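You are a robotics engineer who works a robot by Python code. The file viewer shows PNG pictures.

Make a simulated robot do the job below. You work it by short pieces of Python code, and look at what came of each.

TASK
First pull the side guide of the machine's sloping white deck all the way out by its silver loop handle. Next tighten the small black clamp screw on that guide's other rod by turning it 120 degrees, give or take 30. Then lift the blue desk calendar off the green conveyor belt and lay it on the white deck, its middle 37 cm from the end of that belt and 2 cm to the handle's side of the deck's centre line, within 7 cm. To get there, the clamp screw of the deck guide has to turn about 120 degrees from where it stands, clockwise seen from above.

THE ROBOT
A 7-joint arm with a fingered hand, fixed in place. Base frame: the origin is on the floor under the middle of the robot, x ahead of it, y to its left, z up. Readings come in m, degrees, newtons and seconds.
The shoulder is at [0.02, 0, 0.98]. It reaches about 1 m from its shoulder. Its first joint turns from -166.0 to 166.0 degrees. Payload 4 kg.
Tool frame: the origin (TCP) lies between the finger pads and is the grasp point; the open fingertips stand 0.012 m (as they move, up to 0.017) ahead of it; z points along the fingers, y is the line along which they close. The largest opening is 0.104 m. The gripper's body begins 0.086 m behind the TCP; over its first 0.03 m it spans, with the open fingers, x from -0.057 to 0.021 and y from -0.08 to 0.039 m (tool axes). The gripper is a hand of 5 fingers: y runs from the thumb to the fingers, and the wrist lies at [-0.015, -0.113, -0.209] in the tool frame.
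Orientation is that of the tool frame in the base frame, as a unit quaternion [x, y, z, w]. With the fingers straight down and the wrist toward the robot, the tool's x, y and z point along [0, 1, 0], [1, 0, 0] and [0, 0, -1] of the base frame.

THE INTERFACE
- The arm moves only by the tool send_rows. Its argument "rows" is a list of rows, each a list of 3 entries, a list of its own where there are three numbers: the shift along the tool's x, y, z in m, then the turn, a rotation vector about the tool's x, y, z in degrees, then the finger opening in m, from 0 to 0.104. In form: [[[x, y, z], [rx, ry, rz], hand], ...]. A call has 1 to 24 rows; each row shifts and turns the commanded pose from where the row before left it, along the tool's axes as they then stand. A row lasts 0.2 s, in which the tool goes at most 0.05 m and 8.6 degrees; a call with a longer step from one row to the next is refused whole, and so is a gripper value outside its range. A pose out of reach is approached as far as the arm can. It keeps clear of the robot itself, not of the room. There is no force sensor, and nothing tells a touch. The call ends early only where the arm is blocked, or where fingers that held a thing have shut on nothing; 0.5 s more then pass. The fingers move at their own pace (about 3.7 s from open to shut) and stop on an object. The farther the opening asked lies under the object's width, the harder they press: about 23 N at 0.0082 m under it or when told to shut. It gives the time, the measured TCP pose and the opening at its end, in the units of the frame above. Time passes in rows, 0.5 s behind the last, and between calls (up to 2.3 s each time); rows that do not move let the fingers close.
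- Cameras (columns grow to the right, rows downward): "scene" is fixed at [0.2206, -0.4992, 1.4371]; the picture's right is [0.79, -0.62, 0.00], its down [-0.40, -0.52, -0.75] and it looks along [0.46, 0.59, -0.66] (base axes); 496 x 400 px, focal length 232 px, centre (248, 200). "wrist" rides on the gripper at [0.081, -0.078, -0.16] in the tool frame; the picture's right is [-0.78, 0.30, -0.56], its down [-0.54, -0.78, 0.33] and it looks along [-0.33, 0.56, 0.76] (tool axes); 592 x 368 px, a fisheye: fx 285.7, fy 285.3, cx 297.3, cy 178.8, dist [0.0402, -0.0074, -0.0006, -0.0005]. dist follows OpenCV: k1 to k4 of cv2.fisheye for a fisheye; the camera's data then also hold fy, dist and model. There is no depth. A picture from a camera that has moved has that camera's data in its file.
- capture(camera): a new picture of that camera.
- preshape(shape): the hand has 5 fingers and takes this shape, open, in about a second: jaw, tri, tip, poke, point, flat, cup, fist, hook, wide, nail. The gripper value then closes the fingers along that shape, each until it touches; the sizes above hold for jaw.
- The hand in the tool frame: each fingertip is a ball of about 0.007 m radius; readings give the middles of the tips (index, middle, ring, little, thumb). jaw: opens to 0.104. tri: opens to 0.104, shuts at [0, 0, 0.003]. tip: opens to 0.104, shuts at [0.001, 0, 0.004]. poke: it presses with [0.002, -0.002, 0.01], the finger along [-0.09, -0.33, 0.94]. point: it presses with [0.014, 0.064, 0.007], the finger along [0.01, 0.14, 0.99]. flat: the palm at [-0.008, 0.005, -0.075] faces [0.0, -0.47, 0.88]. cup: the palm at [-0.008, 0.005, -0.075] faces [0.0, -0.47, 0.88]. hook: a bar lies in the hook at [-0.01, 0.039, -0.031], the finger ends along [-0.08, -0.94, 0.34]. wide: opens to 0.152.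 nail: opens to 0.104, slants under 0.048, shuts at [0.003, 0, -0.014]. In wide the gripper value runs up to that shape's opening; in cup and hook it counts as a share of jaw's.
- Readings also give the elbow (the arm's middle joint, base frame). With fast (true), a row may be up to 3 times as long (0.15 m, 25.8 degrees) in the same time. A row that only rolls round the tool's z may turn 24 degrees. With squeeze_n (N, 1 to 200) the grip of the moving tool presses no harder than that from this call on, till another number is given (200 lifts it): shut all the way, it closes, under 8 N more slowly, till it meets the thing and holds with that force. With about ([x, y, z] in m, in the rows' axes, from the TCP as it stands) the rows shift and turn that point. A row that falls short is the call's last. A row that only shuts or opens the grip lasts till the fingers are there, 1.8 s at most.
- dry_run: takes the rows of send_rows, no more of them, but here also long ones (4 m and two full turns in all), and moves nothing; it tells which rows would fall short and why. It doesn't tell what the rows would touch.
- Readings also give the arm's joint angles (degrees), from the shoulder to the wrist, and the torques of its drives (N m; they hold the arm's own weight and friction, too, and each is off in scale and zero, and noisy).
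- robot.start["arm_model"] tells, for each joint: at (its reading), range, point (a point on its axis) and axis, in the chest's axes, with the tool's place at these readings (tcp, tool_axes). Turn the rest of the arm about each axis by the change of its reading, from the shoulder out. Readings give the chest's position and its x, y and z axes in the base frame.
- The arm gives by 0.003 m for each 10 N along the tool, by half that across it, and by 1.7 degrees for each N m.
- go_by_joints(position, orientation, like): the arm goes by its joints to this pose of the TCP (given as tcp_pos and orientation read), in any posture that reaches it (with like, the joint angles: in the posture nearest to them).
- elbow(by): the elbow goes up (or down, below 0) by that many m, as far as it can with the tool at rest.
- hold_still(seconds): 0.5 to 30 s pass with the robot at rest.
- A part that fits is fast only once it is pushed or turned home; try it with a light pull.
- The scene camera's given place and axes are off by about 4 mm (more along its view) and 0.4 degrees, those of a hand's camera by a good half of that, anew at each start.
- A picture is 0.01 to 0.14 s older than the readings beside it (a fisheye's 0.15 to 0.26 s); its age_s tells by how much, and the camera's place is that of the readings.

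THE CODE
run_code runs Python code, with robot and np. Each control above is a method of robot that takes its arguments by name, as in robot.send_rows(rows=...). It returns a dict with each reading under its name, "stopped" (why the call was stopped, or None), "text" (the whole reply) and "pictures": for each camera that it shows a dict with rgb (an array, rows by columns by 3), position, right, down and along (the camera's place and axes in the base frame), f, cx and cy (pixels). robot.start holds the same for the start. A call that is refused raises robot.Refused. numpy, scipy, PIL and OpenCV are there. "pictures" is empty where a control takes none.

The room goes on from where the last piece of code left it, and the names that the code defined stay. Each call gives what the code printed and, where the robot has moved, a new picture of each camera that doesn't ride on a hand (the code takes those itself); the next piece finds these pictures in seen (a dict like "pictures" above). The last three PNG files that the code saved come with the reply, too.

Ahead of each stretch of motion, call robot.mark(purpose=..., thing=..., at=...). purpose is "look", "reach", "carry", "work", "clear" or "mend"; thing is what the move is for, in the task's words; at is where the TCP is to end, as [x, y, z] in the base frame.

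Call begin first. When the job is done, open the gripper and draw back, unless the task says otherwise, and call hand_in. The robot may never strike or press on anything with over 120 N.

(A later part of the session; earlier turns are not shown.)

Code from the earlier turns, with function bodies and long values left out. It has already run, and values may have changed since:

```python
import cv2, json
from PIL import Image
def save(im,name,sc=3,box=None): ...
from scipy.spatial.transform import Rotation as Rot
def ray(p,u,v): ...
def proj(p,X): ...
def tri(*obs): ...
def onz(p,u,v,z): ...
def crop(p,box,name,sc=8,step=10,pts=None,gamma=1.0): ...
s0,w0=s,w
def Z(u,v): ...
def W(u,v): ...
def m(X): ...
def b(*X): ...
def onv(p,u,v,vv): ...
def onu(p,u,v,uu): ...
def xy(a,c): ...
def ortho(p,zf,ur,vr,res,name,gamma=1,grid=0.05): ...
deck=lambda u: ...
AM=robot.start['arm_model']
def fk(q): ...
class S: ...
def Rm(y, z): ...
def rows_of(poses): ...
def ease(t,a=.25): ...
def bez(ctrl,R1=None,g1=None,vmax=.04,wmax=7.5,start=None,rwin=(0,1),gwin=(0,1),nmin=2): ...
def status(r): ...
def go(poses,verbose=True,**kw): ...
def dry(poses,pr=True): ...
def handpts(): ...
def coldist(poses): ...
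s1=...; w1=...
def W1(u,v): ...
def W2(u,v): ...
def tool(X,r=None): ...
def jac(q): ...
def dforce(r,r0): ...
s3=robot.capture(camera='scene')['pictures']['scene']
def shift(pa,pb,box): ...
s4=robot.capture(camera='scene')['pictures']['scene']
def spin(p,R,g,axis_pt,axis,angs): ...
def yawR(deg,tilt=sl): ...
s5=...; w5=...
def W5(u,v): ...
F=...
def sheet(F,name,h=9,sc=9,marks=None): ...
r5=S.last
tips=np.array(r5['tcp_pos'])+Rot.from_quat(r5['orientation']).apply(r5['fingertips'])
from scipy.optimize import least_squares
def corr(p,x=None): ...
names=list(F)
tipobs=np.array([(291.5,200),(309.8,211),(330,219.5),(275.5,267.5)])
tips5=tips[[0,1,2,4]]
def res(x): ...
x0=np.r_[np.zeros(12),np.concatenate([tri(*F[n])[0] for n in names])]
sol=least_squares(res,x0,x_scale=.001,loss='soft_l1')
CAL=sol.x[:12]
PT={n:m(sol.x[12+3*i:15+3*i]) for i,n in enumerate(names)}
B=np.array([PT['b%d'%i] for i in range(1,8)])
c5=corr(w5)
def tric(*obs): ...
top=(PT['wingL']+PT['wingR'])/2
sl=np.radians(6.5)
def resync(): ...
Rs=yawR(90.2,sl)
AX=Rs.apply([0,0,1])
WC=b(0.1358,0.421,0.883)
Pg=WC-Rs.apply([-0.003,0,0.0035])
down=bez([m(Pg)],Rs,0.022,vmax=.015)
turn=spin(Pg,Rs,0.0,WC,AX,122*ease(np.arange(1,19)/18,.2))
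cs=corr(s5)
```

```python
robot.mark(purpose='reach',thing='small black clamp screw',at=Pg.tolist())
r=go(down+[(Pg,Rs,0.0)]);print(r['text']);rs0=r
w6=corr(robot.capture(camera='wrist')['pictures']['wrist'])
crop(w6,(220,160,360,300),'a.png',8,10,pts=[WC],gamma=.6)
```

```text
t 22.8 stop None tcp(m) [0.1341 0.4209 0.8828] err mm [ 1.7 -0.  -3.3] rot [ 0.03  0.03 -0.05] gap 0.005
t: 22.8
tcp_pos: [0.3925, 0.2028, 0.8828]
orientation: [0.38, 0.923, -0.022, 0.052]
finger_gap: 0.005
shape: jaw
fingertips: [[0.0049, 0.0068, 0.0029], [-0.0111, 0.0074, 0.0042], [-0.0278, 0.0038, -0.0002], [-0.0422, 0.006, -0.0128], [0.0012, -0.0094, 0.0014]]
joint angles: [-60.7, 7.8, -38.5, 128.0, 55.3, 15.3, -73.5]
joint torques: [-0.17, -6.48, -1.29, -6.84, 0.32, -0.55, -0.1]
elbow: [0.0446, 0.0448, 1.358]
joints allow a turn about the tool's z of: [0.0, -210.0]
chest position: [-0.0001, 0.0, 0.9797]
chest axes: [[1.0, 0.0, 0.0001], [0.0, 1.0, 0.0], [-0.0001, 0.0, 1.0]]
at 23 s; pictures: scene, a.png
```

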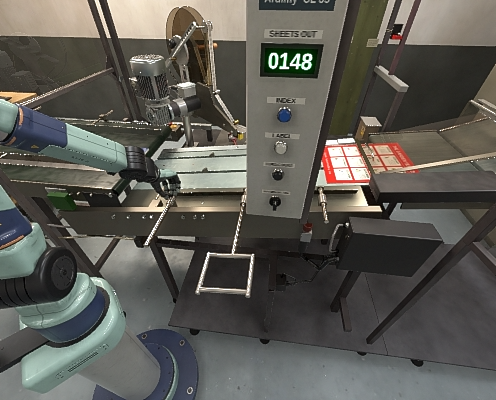

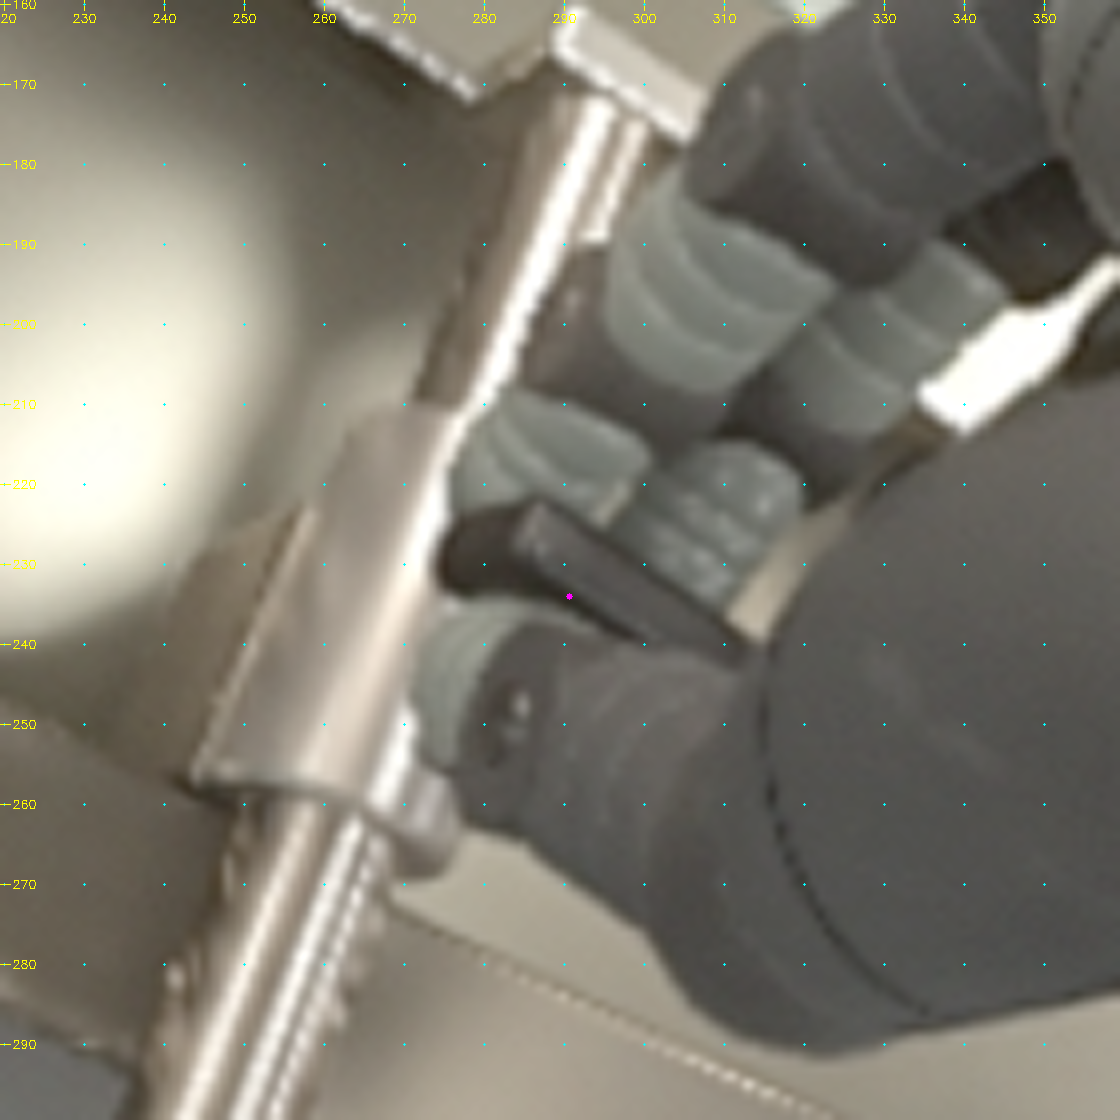

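```python
S.p=S.p-b(0.0003,0.0001,0.0022)
RNG=np.array(AM['range'])
def ik(q,P,R,it=30):
    q=np.array(q,float)
    for _ in range(it):
        p,M,_,_=fk(q);e=np.r_[P-p,(R*Rot.from_matrix(M).inv()).as_rotvec()]
        if np.linalg.norm(e)<1e-5:break
        J=jac(q);dq=J.T@np.linalg.solve(J@J.T+1e-4*np.eye(6),e);q=np.clip(q+np.degrees(dq),RNG[:,0],RNG[:,1])
    return q,np.linalg.norm(e)
Pg2=Pg+b(0,0,-.001)
turn=spin(Pg2,Rs,0.0,WC,AX,122*ease(np.arange(1,25)/24,.25))
q=S.last['joint angles']
for P,R,g in turn:
    q,e=ik(q,P,R);print(q.round(0),m(fk(q)[2][3]).round(2))
dry(turn)
```

```text
[-62.   7. -40. 128.  53.  15. -70.] [0.   0.06 1.36]
[-64.   7. -40. 128.  51.  13. -66.] [-0.    0.06  1.36]
[-67.   7. -43. 129.  47.  12. -59.] [-0.    0.06  1.36]
[-74.   8. -48. 129.  40.   9. -48.] [-0.01  0.06  1.36]
[-85.   9. -59. 129.  31.   8. -34.] [-0.03  0.06  1.35]
[-97.  13. -70. 130.  28.   8. -22.] [-0.05  0.07  1.35]
[-104.   19.  -78.  129.   30.    9.  -15.] [-0.09  0.08  1.34]
[-108.   26.  -82.  129.   34.   11.   -8.] [-0.13  0.09  1.32]
[-110.   33.  -85.  128.   37.   15.   -2.] [-0.17  0.1   1.3 ]
[-111.   40.  -87.  127.   39.   19.    4.] [-0.21  0.11  1.27]
[-112.   47.  -89.  126.   41.   25.   11.] [-0.24  0.12  1.24]
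[-112.   54.  -91.  124.   42.   30.   18.] [-0.27  0.14  1.2 ]
[-111.   59.  -92.  122.   42.   36.   25.] [-0.28  0.15  1.17]
[-110.   64.  -94.  120.   42.   41.   32.] [-0.3   0.16  1.15]
[-109.   68.  -95.  118.   41.   47.   39.] [-0.3   0.17  1.12]
[-108.   71.  -96.  116.   41.   53.   45.] [-0.3   0.18  1.1 ]
[-106.   73.  -96.  113.   40.   58.   52.] [-0.3   0.19  1.09]
[-105.   76.  -97.  111.   40.   63.   58.] [-0.3   0.2   1.07]
[-103.   77.  -97.  109.   39.   68.   63.] [-0.3   0.21  1.06]
[-101.   78.  -98.  107.   39.   72.   67.] [-0.3   0.22  1.06]
[-100.   79.  -98.  106.   39.   74.   70.] [-0.29  0.23  1.05]
[-99.  79. -98. 105.  39.  76.  72.] [-0.29  0.23  1.05]
[-99.  79. -98. 104.  38.  78.  73.] [-0.29  0.23  1.05]
[-99.  79. -98. 104.  38.  78.  74.] [-0.29  0.24  1.05]
every row is in reach
at 23 s; pictures: scene
```

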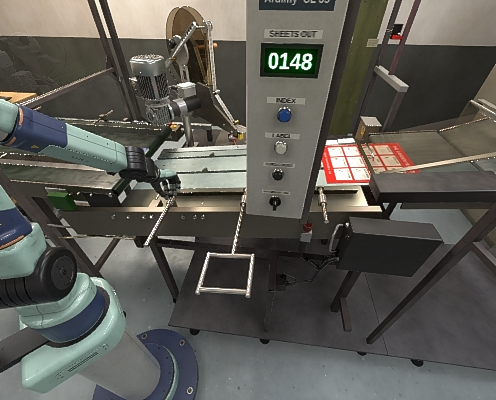

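```python
c0=corr(w0)
for a in [(200,835),(158,850)]: print('post foot',m(onz(c0,a[0]/2.5,a[1]/2.5,0.01)))
robot.mark(purpose='work',thing='small black clamp screw, turned 120 degrees clockwise',at=turn[-1][0].tolist())
A1=np.array([1.5,4,8,12,16,21,27,34,41,48,55,60])
r=go(spin(Pg2,Rs,0.0,WC,AX,A1));print(r['text'],m(r['elbow']))
w7=corr(robot.capture(camera='wrist')['pictures']['wrist'])
crop(w7,(220,160,360,300),'a.png',8,10,pts=[WC],gamma=.6);crop(w7,(0,0,592,368),'b.png',2.5,50)
```

```text
post foot [-0.3163  0.2748  0.01  ]
post foot [-0.3977  0.2693  0.01  ]
t 25.9 stop None tcp(m) [0.1361 0.4236 0.8828] err mm [ 2.2 -0.1 -2.5] rot [-0.02  0.08  0.09] gap 0.0032
t: 25.9
tcp_pos: [0.3958, 0.2033, 0.8828]
orientation: [0.792, 0.609, 0.008, 0.056]
finger_gap: 0.0032
shape: jaw
fingertips: [[0.0093, 0.0072, 0.0029], [-0.0123, 0.01, 0.0057], [-0.0277, 0.0019, 0.0005], [-0.0425, 0.0039, -0.0126], [0.0001, -0.0086, 0.0018]]
joint angles: [-111.1, 55.0, -91.5, 124.4, 46.3, 30.5, 13.7]
joint torques: [-1.7, -9.79, -6.39, -5.52, 0.22, -0.44, 0.12]
elbow: [-0.096, 0.2894, 1.1964]
joints allow a turn about the tool's z of: [170.0, -270.0]
chest position: [0.0001, 0.0, 0.9797]
chest axes: [[1.0, 0.0, -0.0002], [0.0, 1.0, 0.0001], [0.0002, -0.0001, 1.0]] [-0.2725  0.1368  1.1964]
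at 26 s; pictures: scene, a.png, b.png
```

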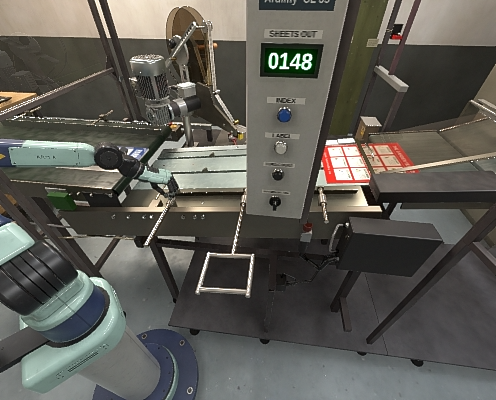

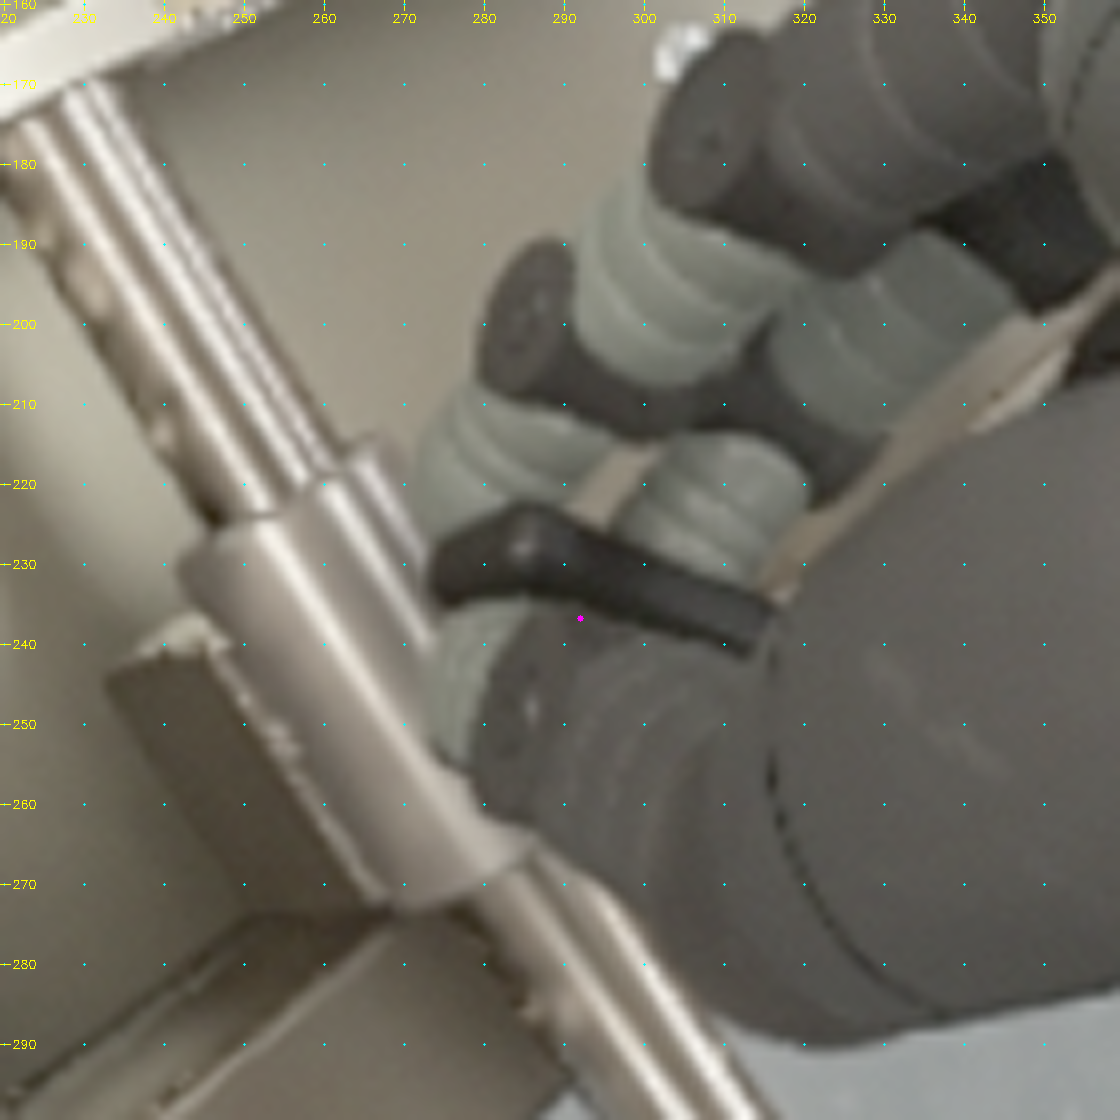

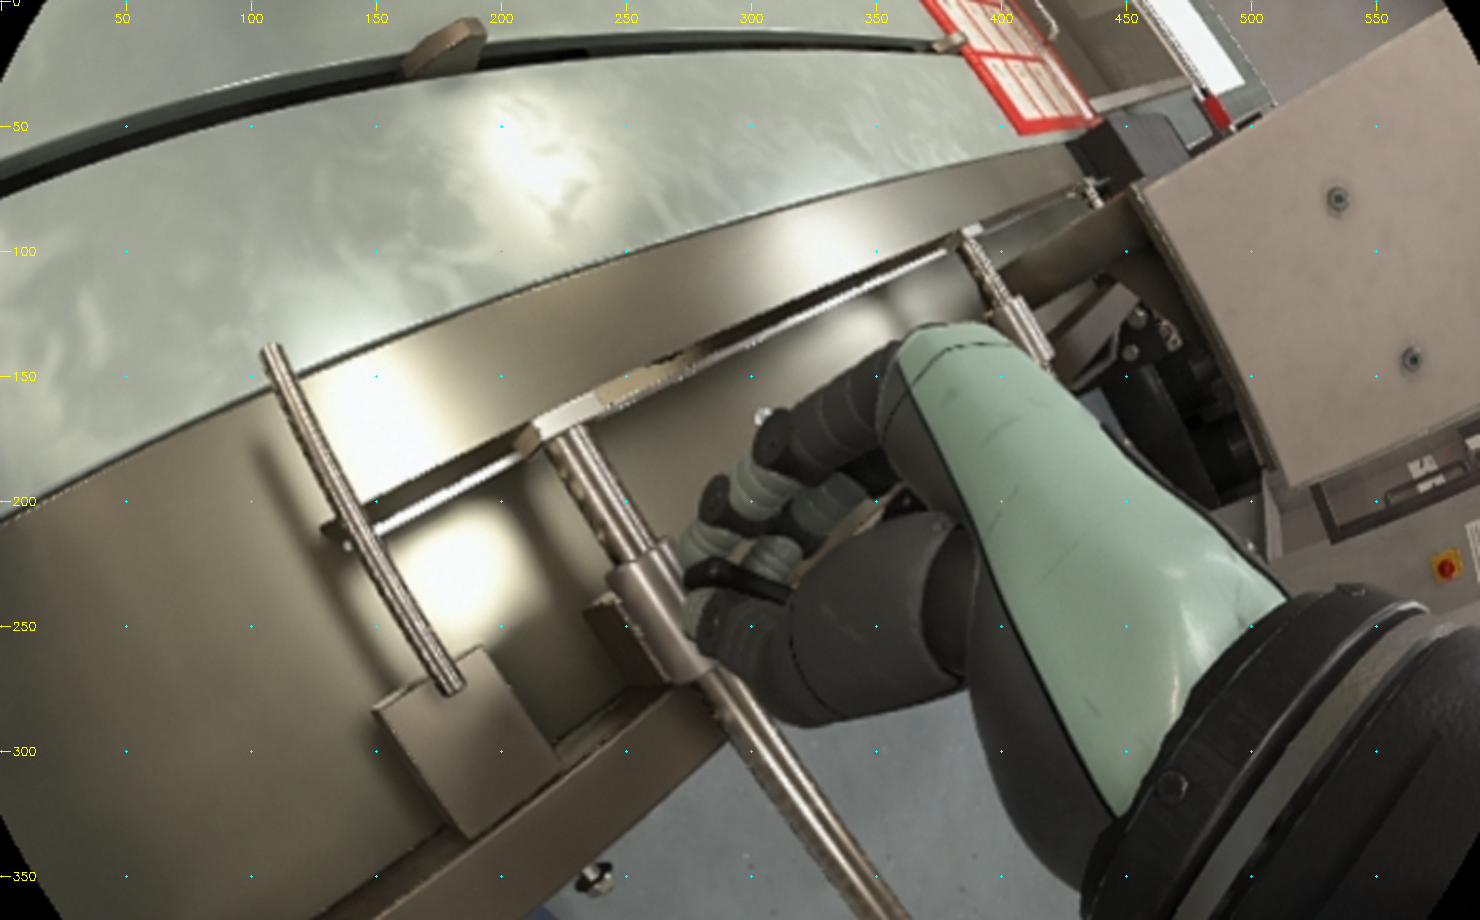

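```python
POST=np.array([-0.30,0.275])
def postdist(q):
    pts=m(fk(q)[2]);seg=np.vstack([np.linspace(pts[1],pts[3],10),np.linspace(pts[3],pts[5],15)])
    return np.linalg.norm(seg[:,:2]-POST,axis=1).min()
def selfmove(q,dz):
    q=np.array(q,float);p,M,pts,_=fk(q);R=Rot.from_matrix(M);z0=pts[3][2];zp=z0
    for _ in range(400):
        n=np.linalg.svd(jac(q))[2][-1]
        if (fk(q+n*.01)[2][3][2]-fk(q)[2][3][2])*dz<0:n=-n
        q2,e=ik(q+n*1.0,p,R);z=fk(q2)[2][3][2]
        if (z-zp)*np.sign(dz)<1e-6 or e>1e-3:break
        q=q2;zp=z
        if abs(z-z0)>=abs(dz):break
    return q
A2=60+75*ease(np.arange(1,14)/13,.2)
turn2=spin(Pg2,Rs,0.0,WC,AX,A2)
for dz in (0.001,.06,.1,.13,.15):
    q=selfmove(S.last['joint angles'],dz);print(dz,q.round(0),m(fk(q)[2][3]).round(3),postdist(q).round(3))
    md=9
    for P,R,g in turn2:
        q,e=ik(q,P,R);md=min(md,postdist(q))
    print('   end',q.round(0),m(fk(q)[2][3]).round(3),md.round(3))
def onplane(p,u,v,P0,n):
    o,d=ray(p,u,v);return o+d*((P0-o)@n)/(d@n)
TOP=WC-AX*0.006
def wingang(p,a,c):
    d=m(onplane(p,*c,TOP,AX)-onplane(p,*a,TOP,AX));return np.degrees(np.arctan2(d[1],d[0]))
print(wingang(w6,(288,222.5),(312,238.5)),wingang(w7,(288,223),(315,234.5)))
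```

```text
0.001 [-111.   55.  -91.  124.   46.   30.   14.] [-0.269  0.14   1.199] 0.127
   end [-94.  82. -99. 100.  40.  88.  83.] [-0.272  0.259  1.031] 0.032
0.06 [-111.   43.  -85.  124.   20.   24.   36.] [-0.221  0.121  1.257] 0.166
   end [-95.  71. -91. 100.  30.  82.  91.] [-0.263  0.244  1.1  ] 0.048
0.1 [-108.   33.  -78.  124.   -9.   23.   61.] [-0.171  0.108  1.297] 0.205
   end [-94.  57. -78. 100.  15.  76. 105.] [-0.227  0.225  1.184] 0.089
0.13 [-102.   24.  -67.  124.  -34.   26.   84.] [-0.112  0.098  1.327] 0.248
   end [-88.  45. -63. 100.   1.  74. 118.] [-0.17   0.21   1.248] 0.145
0.15 [-81.  14. -41. 124. -54.  34. 100.] [-0.041  0.091  1.347] 0.295
   end [-76.  34. -42. 100. -14.  76. 132.] [-0.095  0.199  1.293] 0.219
-2.4737957322568915 -52.11122634046477
at 26 s; pictures: none, as the robot has not moved
```

```python
r=robot.elbow(by=0.14);S.last=r;status(r);print(r['joint angles'],m(r['elbow']))
A2=60+72*ease(np.arange(1,14)/13,.2)
turn2=spin(Pg2,Rs,0.0,WC,AX,A2)
q=r['joint angles'];md=9
for P,R,g in turn2:
    q,e=ik(q,P,R);md=min(md,postdist(q))
print(md,q.round(0));d_=dry(turn2)
if md>0.14 and 'every row' in d_['text'] and r['finger_gap']>0.001:
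    r=go(turn2);print(r['text'],m(r['elbow']))
w8=corr(robot.capture(camera='wrist')['pictures']['wrist'])
crop(w8,(220,160,360,300),'a.png',8,10,pts=[WC],gamma=.6);crop(w8,(0,0,592,368),'b.png',2.5,50)
```

```text
t 28.2 stop None tcp(m) [0.1364 0.4232 0.8828] err mm [ 2.4 -0.5 -2.5] rot [-0.11  0.    0.18] gap 0.0034
[-99.9, 22.1, -64.1, 124.4, -37.8, 27.5, 86.7] [-0.1032  0.094   1.33  ]
0.15631830888770973 [-88.  43. -61. 101.  -2.  73. 119.]
every row is in reach
t 31.3 stop None tcp(m) [0.1412 0.4235 0.8843] err mm [ 3.6  0.2 -1.4] rot [-0.31 -0.23 -0.15] gap 0.0034
t: 31.3
tcp_pos: [0.3993, 0.1996, 0.8843]
orientation: [0.998, 0.029, 0.037, 0.044]
finger_gap: 0.0034
shape: jaw
fingertips: [[0.0038, 0.0061, 0.0025], [-0.0067, 0.0104, 0.0039], [-0.0277, 0.0019, 0.0005], [-0.0425, 0.0039, -0.0126], [0.0015, -0.0102, 0.0033]]
joint angles: [-87.3, 43.0, -60.5, 100.6, -2.8, 72.5, 118.4]
joint torques: [-2.94, -12.93, -3.59, -7.16, 0.41, 0.07, -0.07]
elbow: [0.0312, 0.2586, 1.2587]
joints allow a turn about the tool's z of: [100.0, -110.0]
chest position: [0.0001, -0.0002, 0.9797]
chest axes: [[1.0, 0.0, -0.0001], [0.0, 1.0, 0.0002], [0.0001, -0.0002, 1.0]] [-0.1608  0.2049  1.2587]
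at 31 s; pictures: scene, a.png, b.png
```

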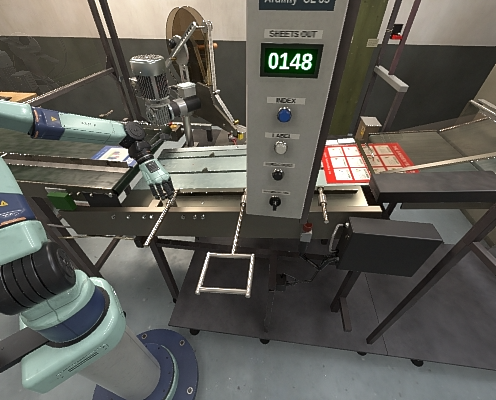

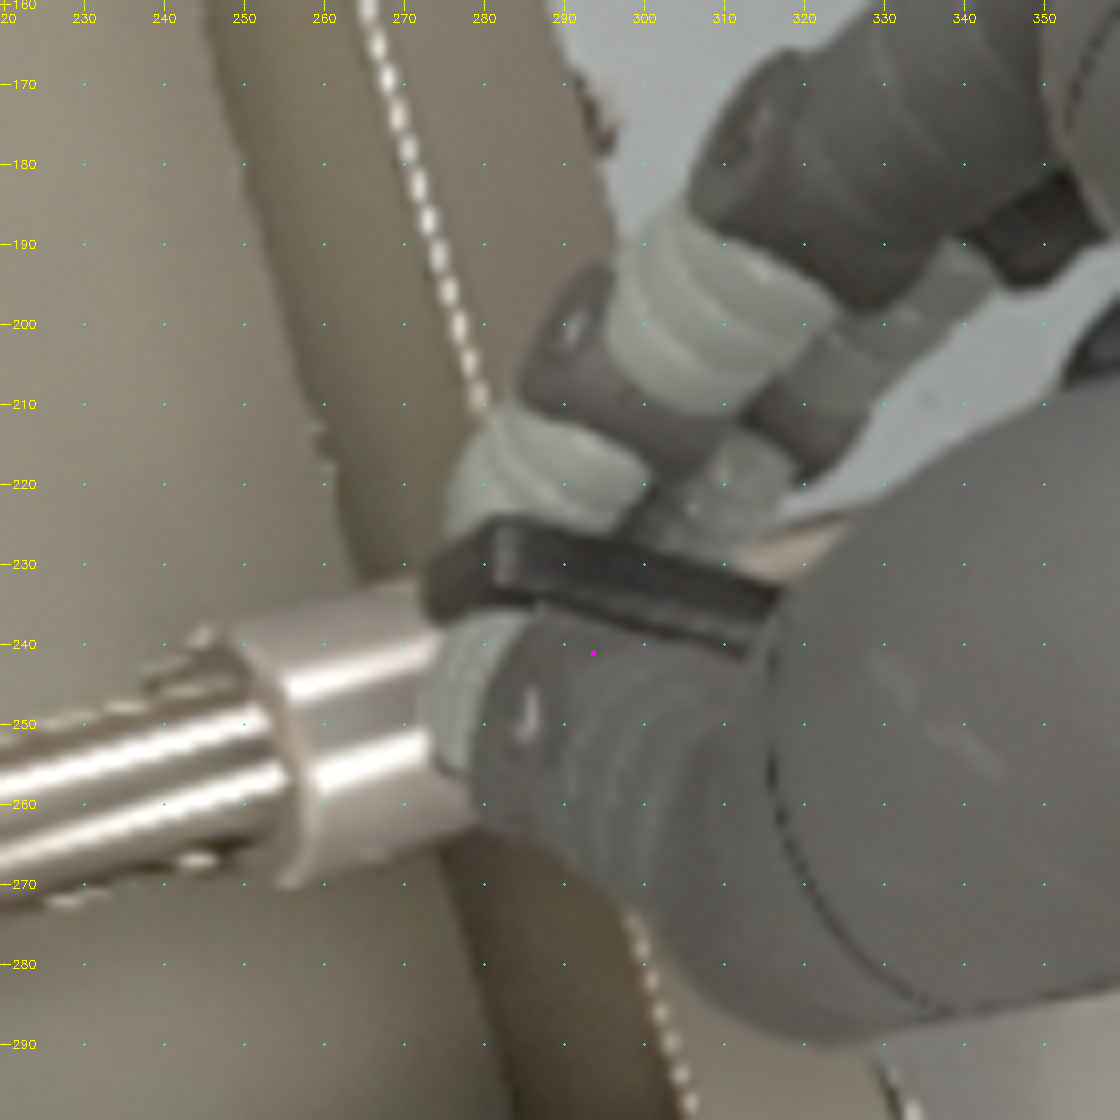

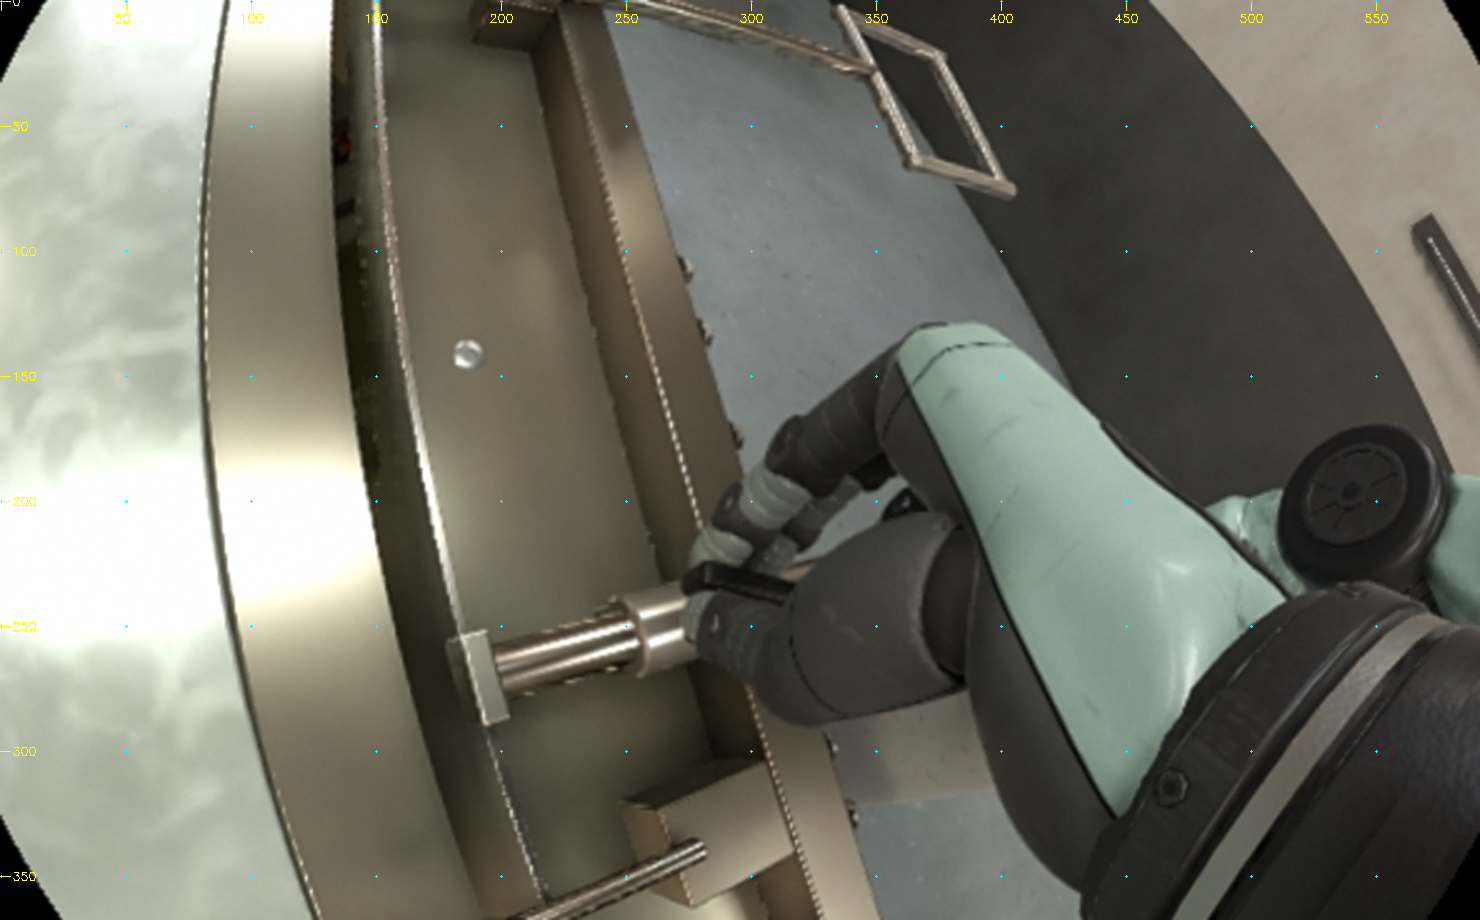

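```python
print('wing',wingang(w8,(286,224),(315,232.8)),'start',wingang(c5,(249,230.5),(271,243.5)))
cs0=corr(s0)
ortho(w8,lambda u:.889+.11*(u-.135),(.09,.18),(.38,.47),.0001,'a.png',.6,.01)
print('cal far',tric((s0,147.5,147.6),(w0,86.3,110.8)))
print('cal near',tric((s0,131.8,165.7),(w0,97.5,201)))
print('white far',tric((s0,133.6,148.3),(w0,48.8,124)))
print('guide top end',tric((s0,126.1,161.5),(w0,91.2,202.7)))
print('guide foot',tric((s0,128.8,167.3),(w0,93.3,209.8)))
print('guide flange',tric((s0,124.3,172.7),(w0,98,231.8)))
for z in (.905,.91):
  for a in [(105.5,145.2),(147.5,147.6),(131.8,165.7),(90,158.3)]: print(z,m(onz(cs0,*a,z)))
  for a in [(86.3,110.8),(97.5,201),(0,124),(100.5,201),(88,111)]: print(z,'w',m(onz(c0,*a,z)))
crop(w5,(0,0,200,130),'b.png',7,10,gamma=.6)
acc=np.mean([s_['rgb'].astype(float) for s_ in (s0,s1,s3,s4)],0).astype(np.uint8);sa=dict(cs0);sa['rgb']=acc
crop(sa,(110,138,160,178),'c.png',24,5,gamma=.7)
```

```text
wing -117.55984246285946 start -0.8779463742385105
cal far (array([-0.0689,  0.7025,  0.9102]), [0.0004, 0.0004])
cal near (array([-0.069 ,  0.5534,  0.9072]), [0.001, 0.001])
white far (array([-0.1319,  0.6896,  0.9086]), [0.0015, 0.0015])
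guide top end (array([-0.0787,  0.5448,  0.9329]), [0.0003, 0.0003])
guide foot (array([-0.0775,  0.5427,  0.9055]), [0.0014, 0.0014])
guide flange (array([-0.0787,  0.5096,  0.902 ]), [0.0002, 0.0002])
0.905 [-0.2832  0.709   0.905 ]
0.905 [-0.0745  0.7118  0.905 ]
0.905 [-0.071   0.5575  0.905 ]
0.905 [-0.2818  0.5902  0.905 ]
0.905 w [-0.0692  0.7054  0.905 ]
0.905 w [-0.0697  0.5533  0.905 ]
0.905 w [-0.2197  0.7055  0.905 ]
0.905 w [-0.0653  0.5524  0.905 ]
0.905 w [-0.0664  0.7046  0.905 ]
0.91 [-0.2757  0.7005  0.91  ]
0.91 [-0.069   0.7034  0.91  ]
0.91 [-0.0655  0.5505  0.91  ]
0.91 [-0.2743  0.5828  0.91  ]
0.91 w [-0.0691  0.7022  0.91  ]
0.91 w [-0.0697  0.5519  0.91  ]
0.91 w [-0.2179  0.7024  0.91  ]
0.91 w [-0.0652  0.5511  0.91  ]
0.91 w [-0.0663  0.7015  0.91  ]
at 31 s; pictures: a.png, b.png, c.png
```

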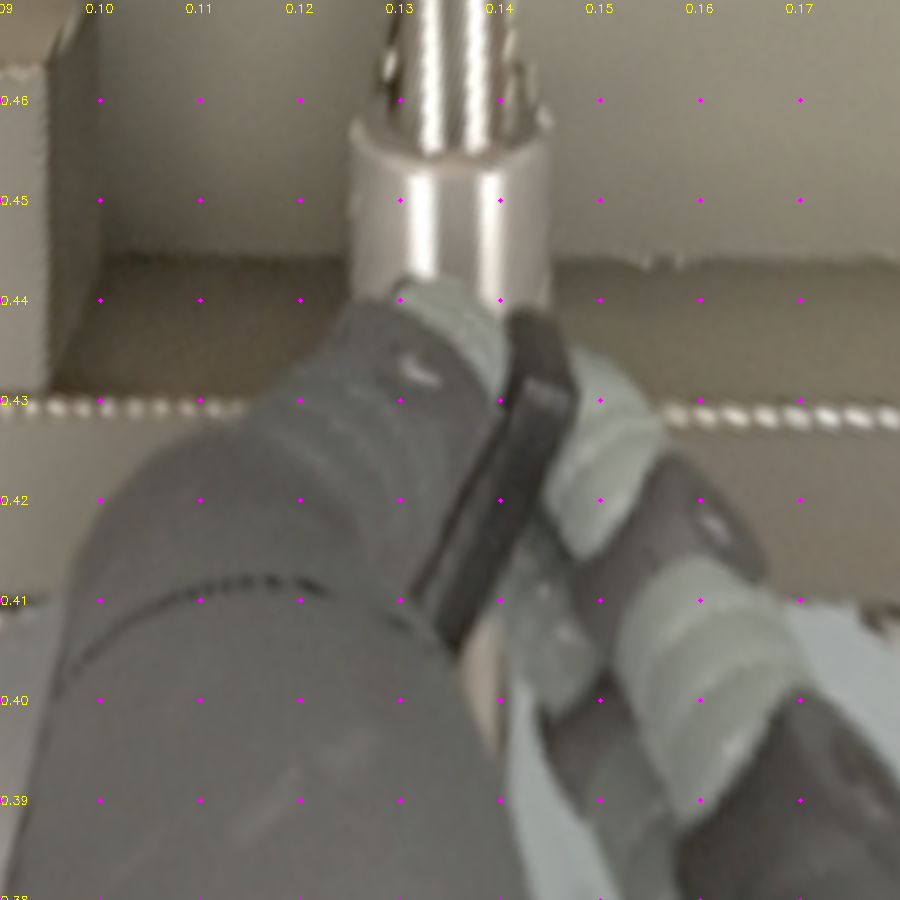

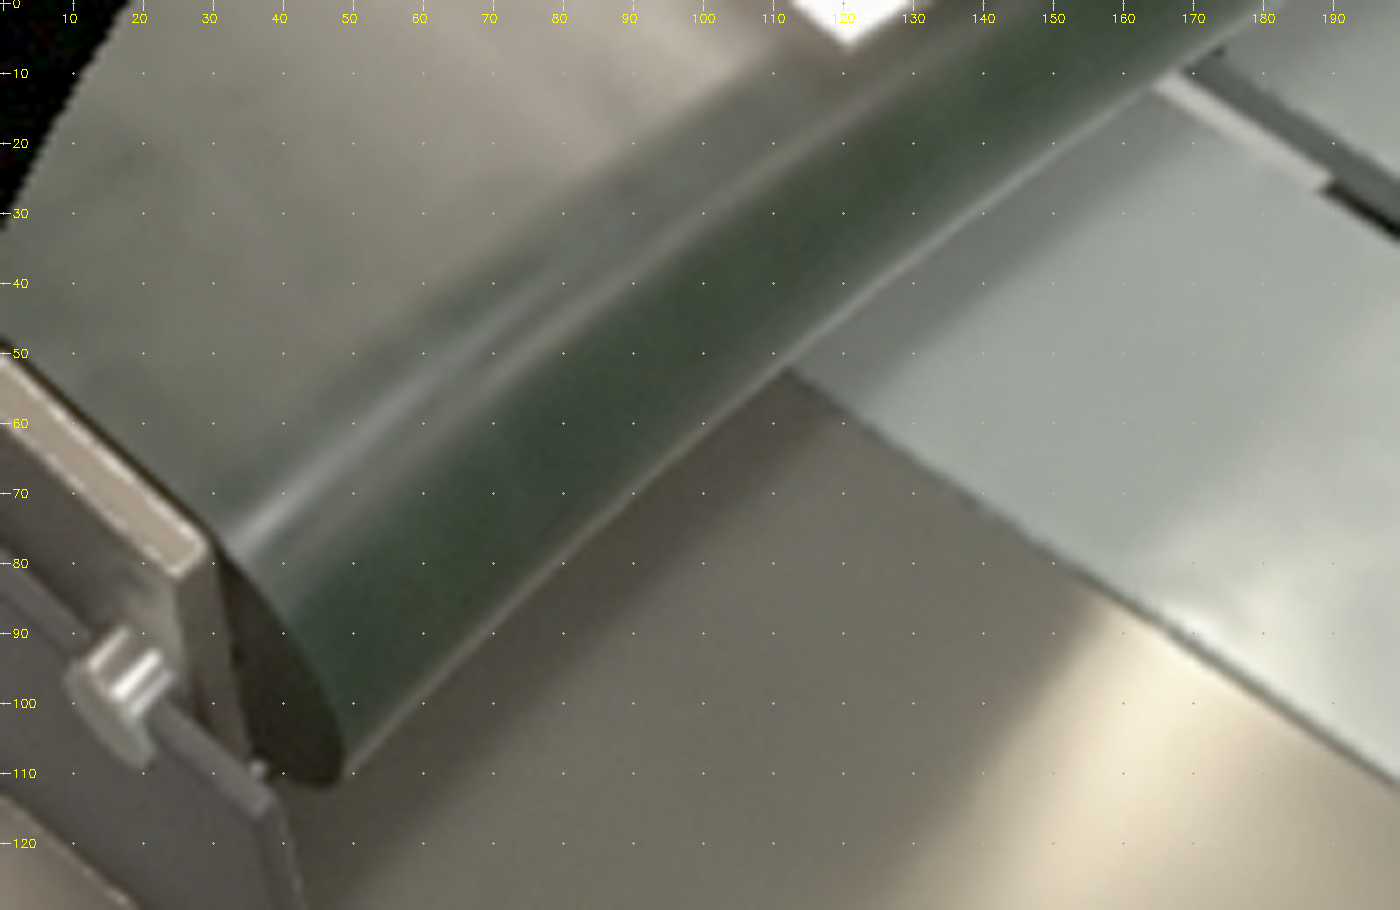

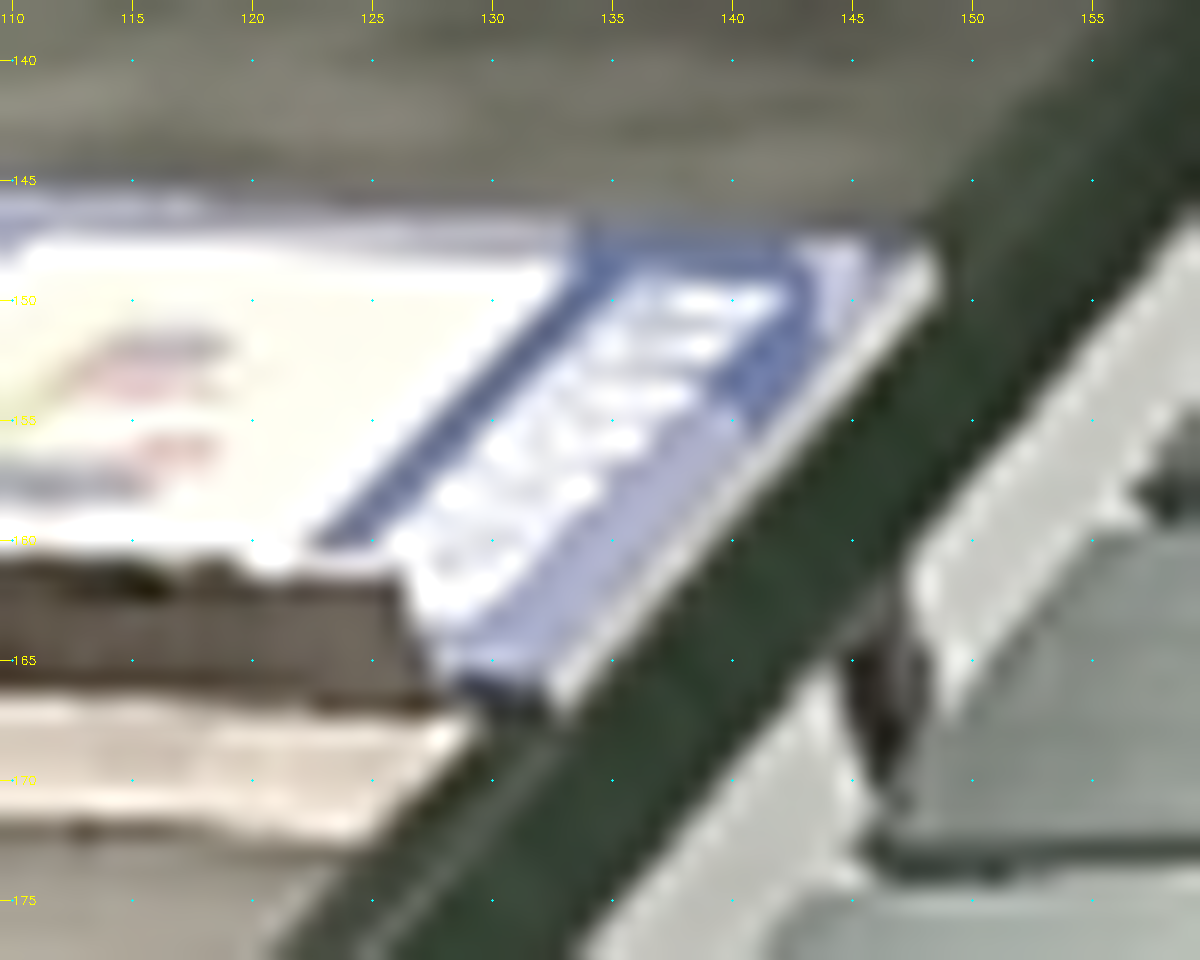

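```python
robot.mark(purpose='clear',thing='small black clamp screw',at=S.p.tolist())
r=robot.preshape(shape='wide');S.last=r;S.g=0.152;status(r);print(r['text'])
TW=np.array(r['fingertips'])
w9=corr(robot.capture(camera='wrist')['pictures']['wrist']);s9=corr(robot.capture(camera='scene')['pictures']['scene'])
def tipsW(r=None):
    r=r or S.last
    return np.array(r['tcp_pos'])+Rot.from_quat(r['orientation']).apply(r['fingertips'])
crop(w9,(0,0,592,368),'b.png',2.5,50,pts=tipsW());crop(s9,(110,130,210,220),'c.png',11,10,gamma=.7,pts=tipsW())
ortho(w9,lambda u:.889+.11*(u-.135),(.09,.18),(.38,.47),.0001,'a.png',.6,.01);
```

```text
t 32.2 stop None tcp(m) [0.1386 0.4253 0.8856] err mm [ 1.   1.9 -0.1] rot [-0.08 -0.22 -0.26] gap 0.1467
t: 32.2
tcp_pos: [0.3987, 0.2027, 0.8856]
orientation: [0.998, 0.03, 0.037, 0.042]
finger_gap: 0.1467
shape: wide
fingertips: [[0.0061, 0.0791, -0.0132], [-0.0101, 0.0813, -0.0117], [-0.029, 0.0767, -0.0119], [-0.0489, 0.0721, -0.0322], [-0.0005, -0.0793, -0.0107]]
joint angles: [-87.3, 42.9, -60.4, 100.3, -2.6, 72.8, 118.4]
joint torques: [-0.06, -11.95, -4.9, -4.55, -0.8, 0.36, -0.13]
elbow: [0.0324, 0.2569, 1.2592]
chest position: [0.0, 0.0, 0.9797]
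chest axes: [[1.0, 0.0, 0.0], [0.0, 1.0, 0.0], [0.0, 0.0, 1.0]]
at 32 s; pictures: scene, b.png, c.png, a.png
```

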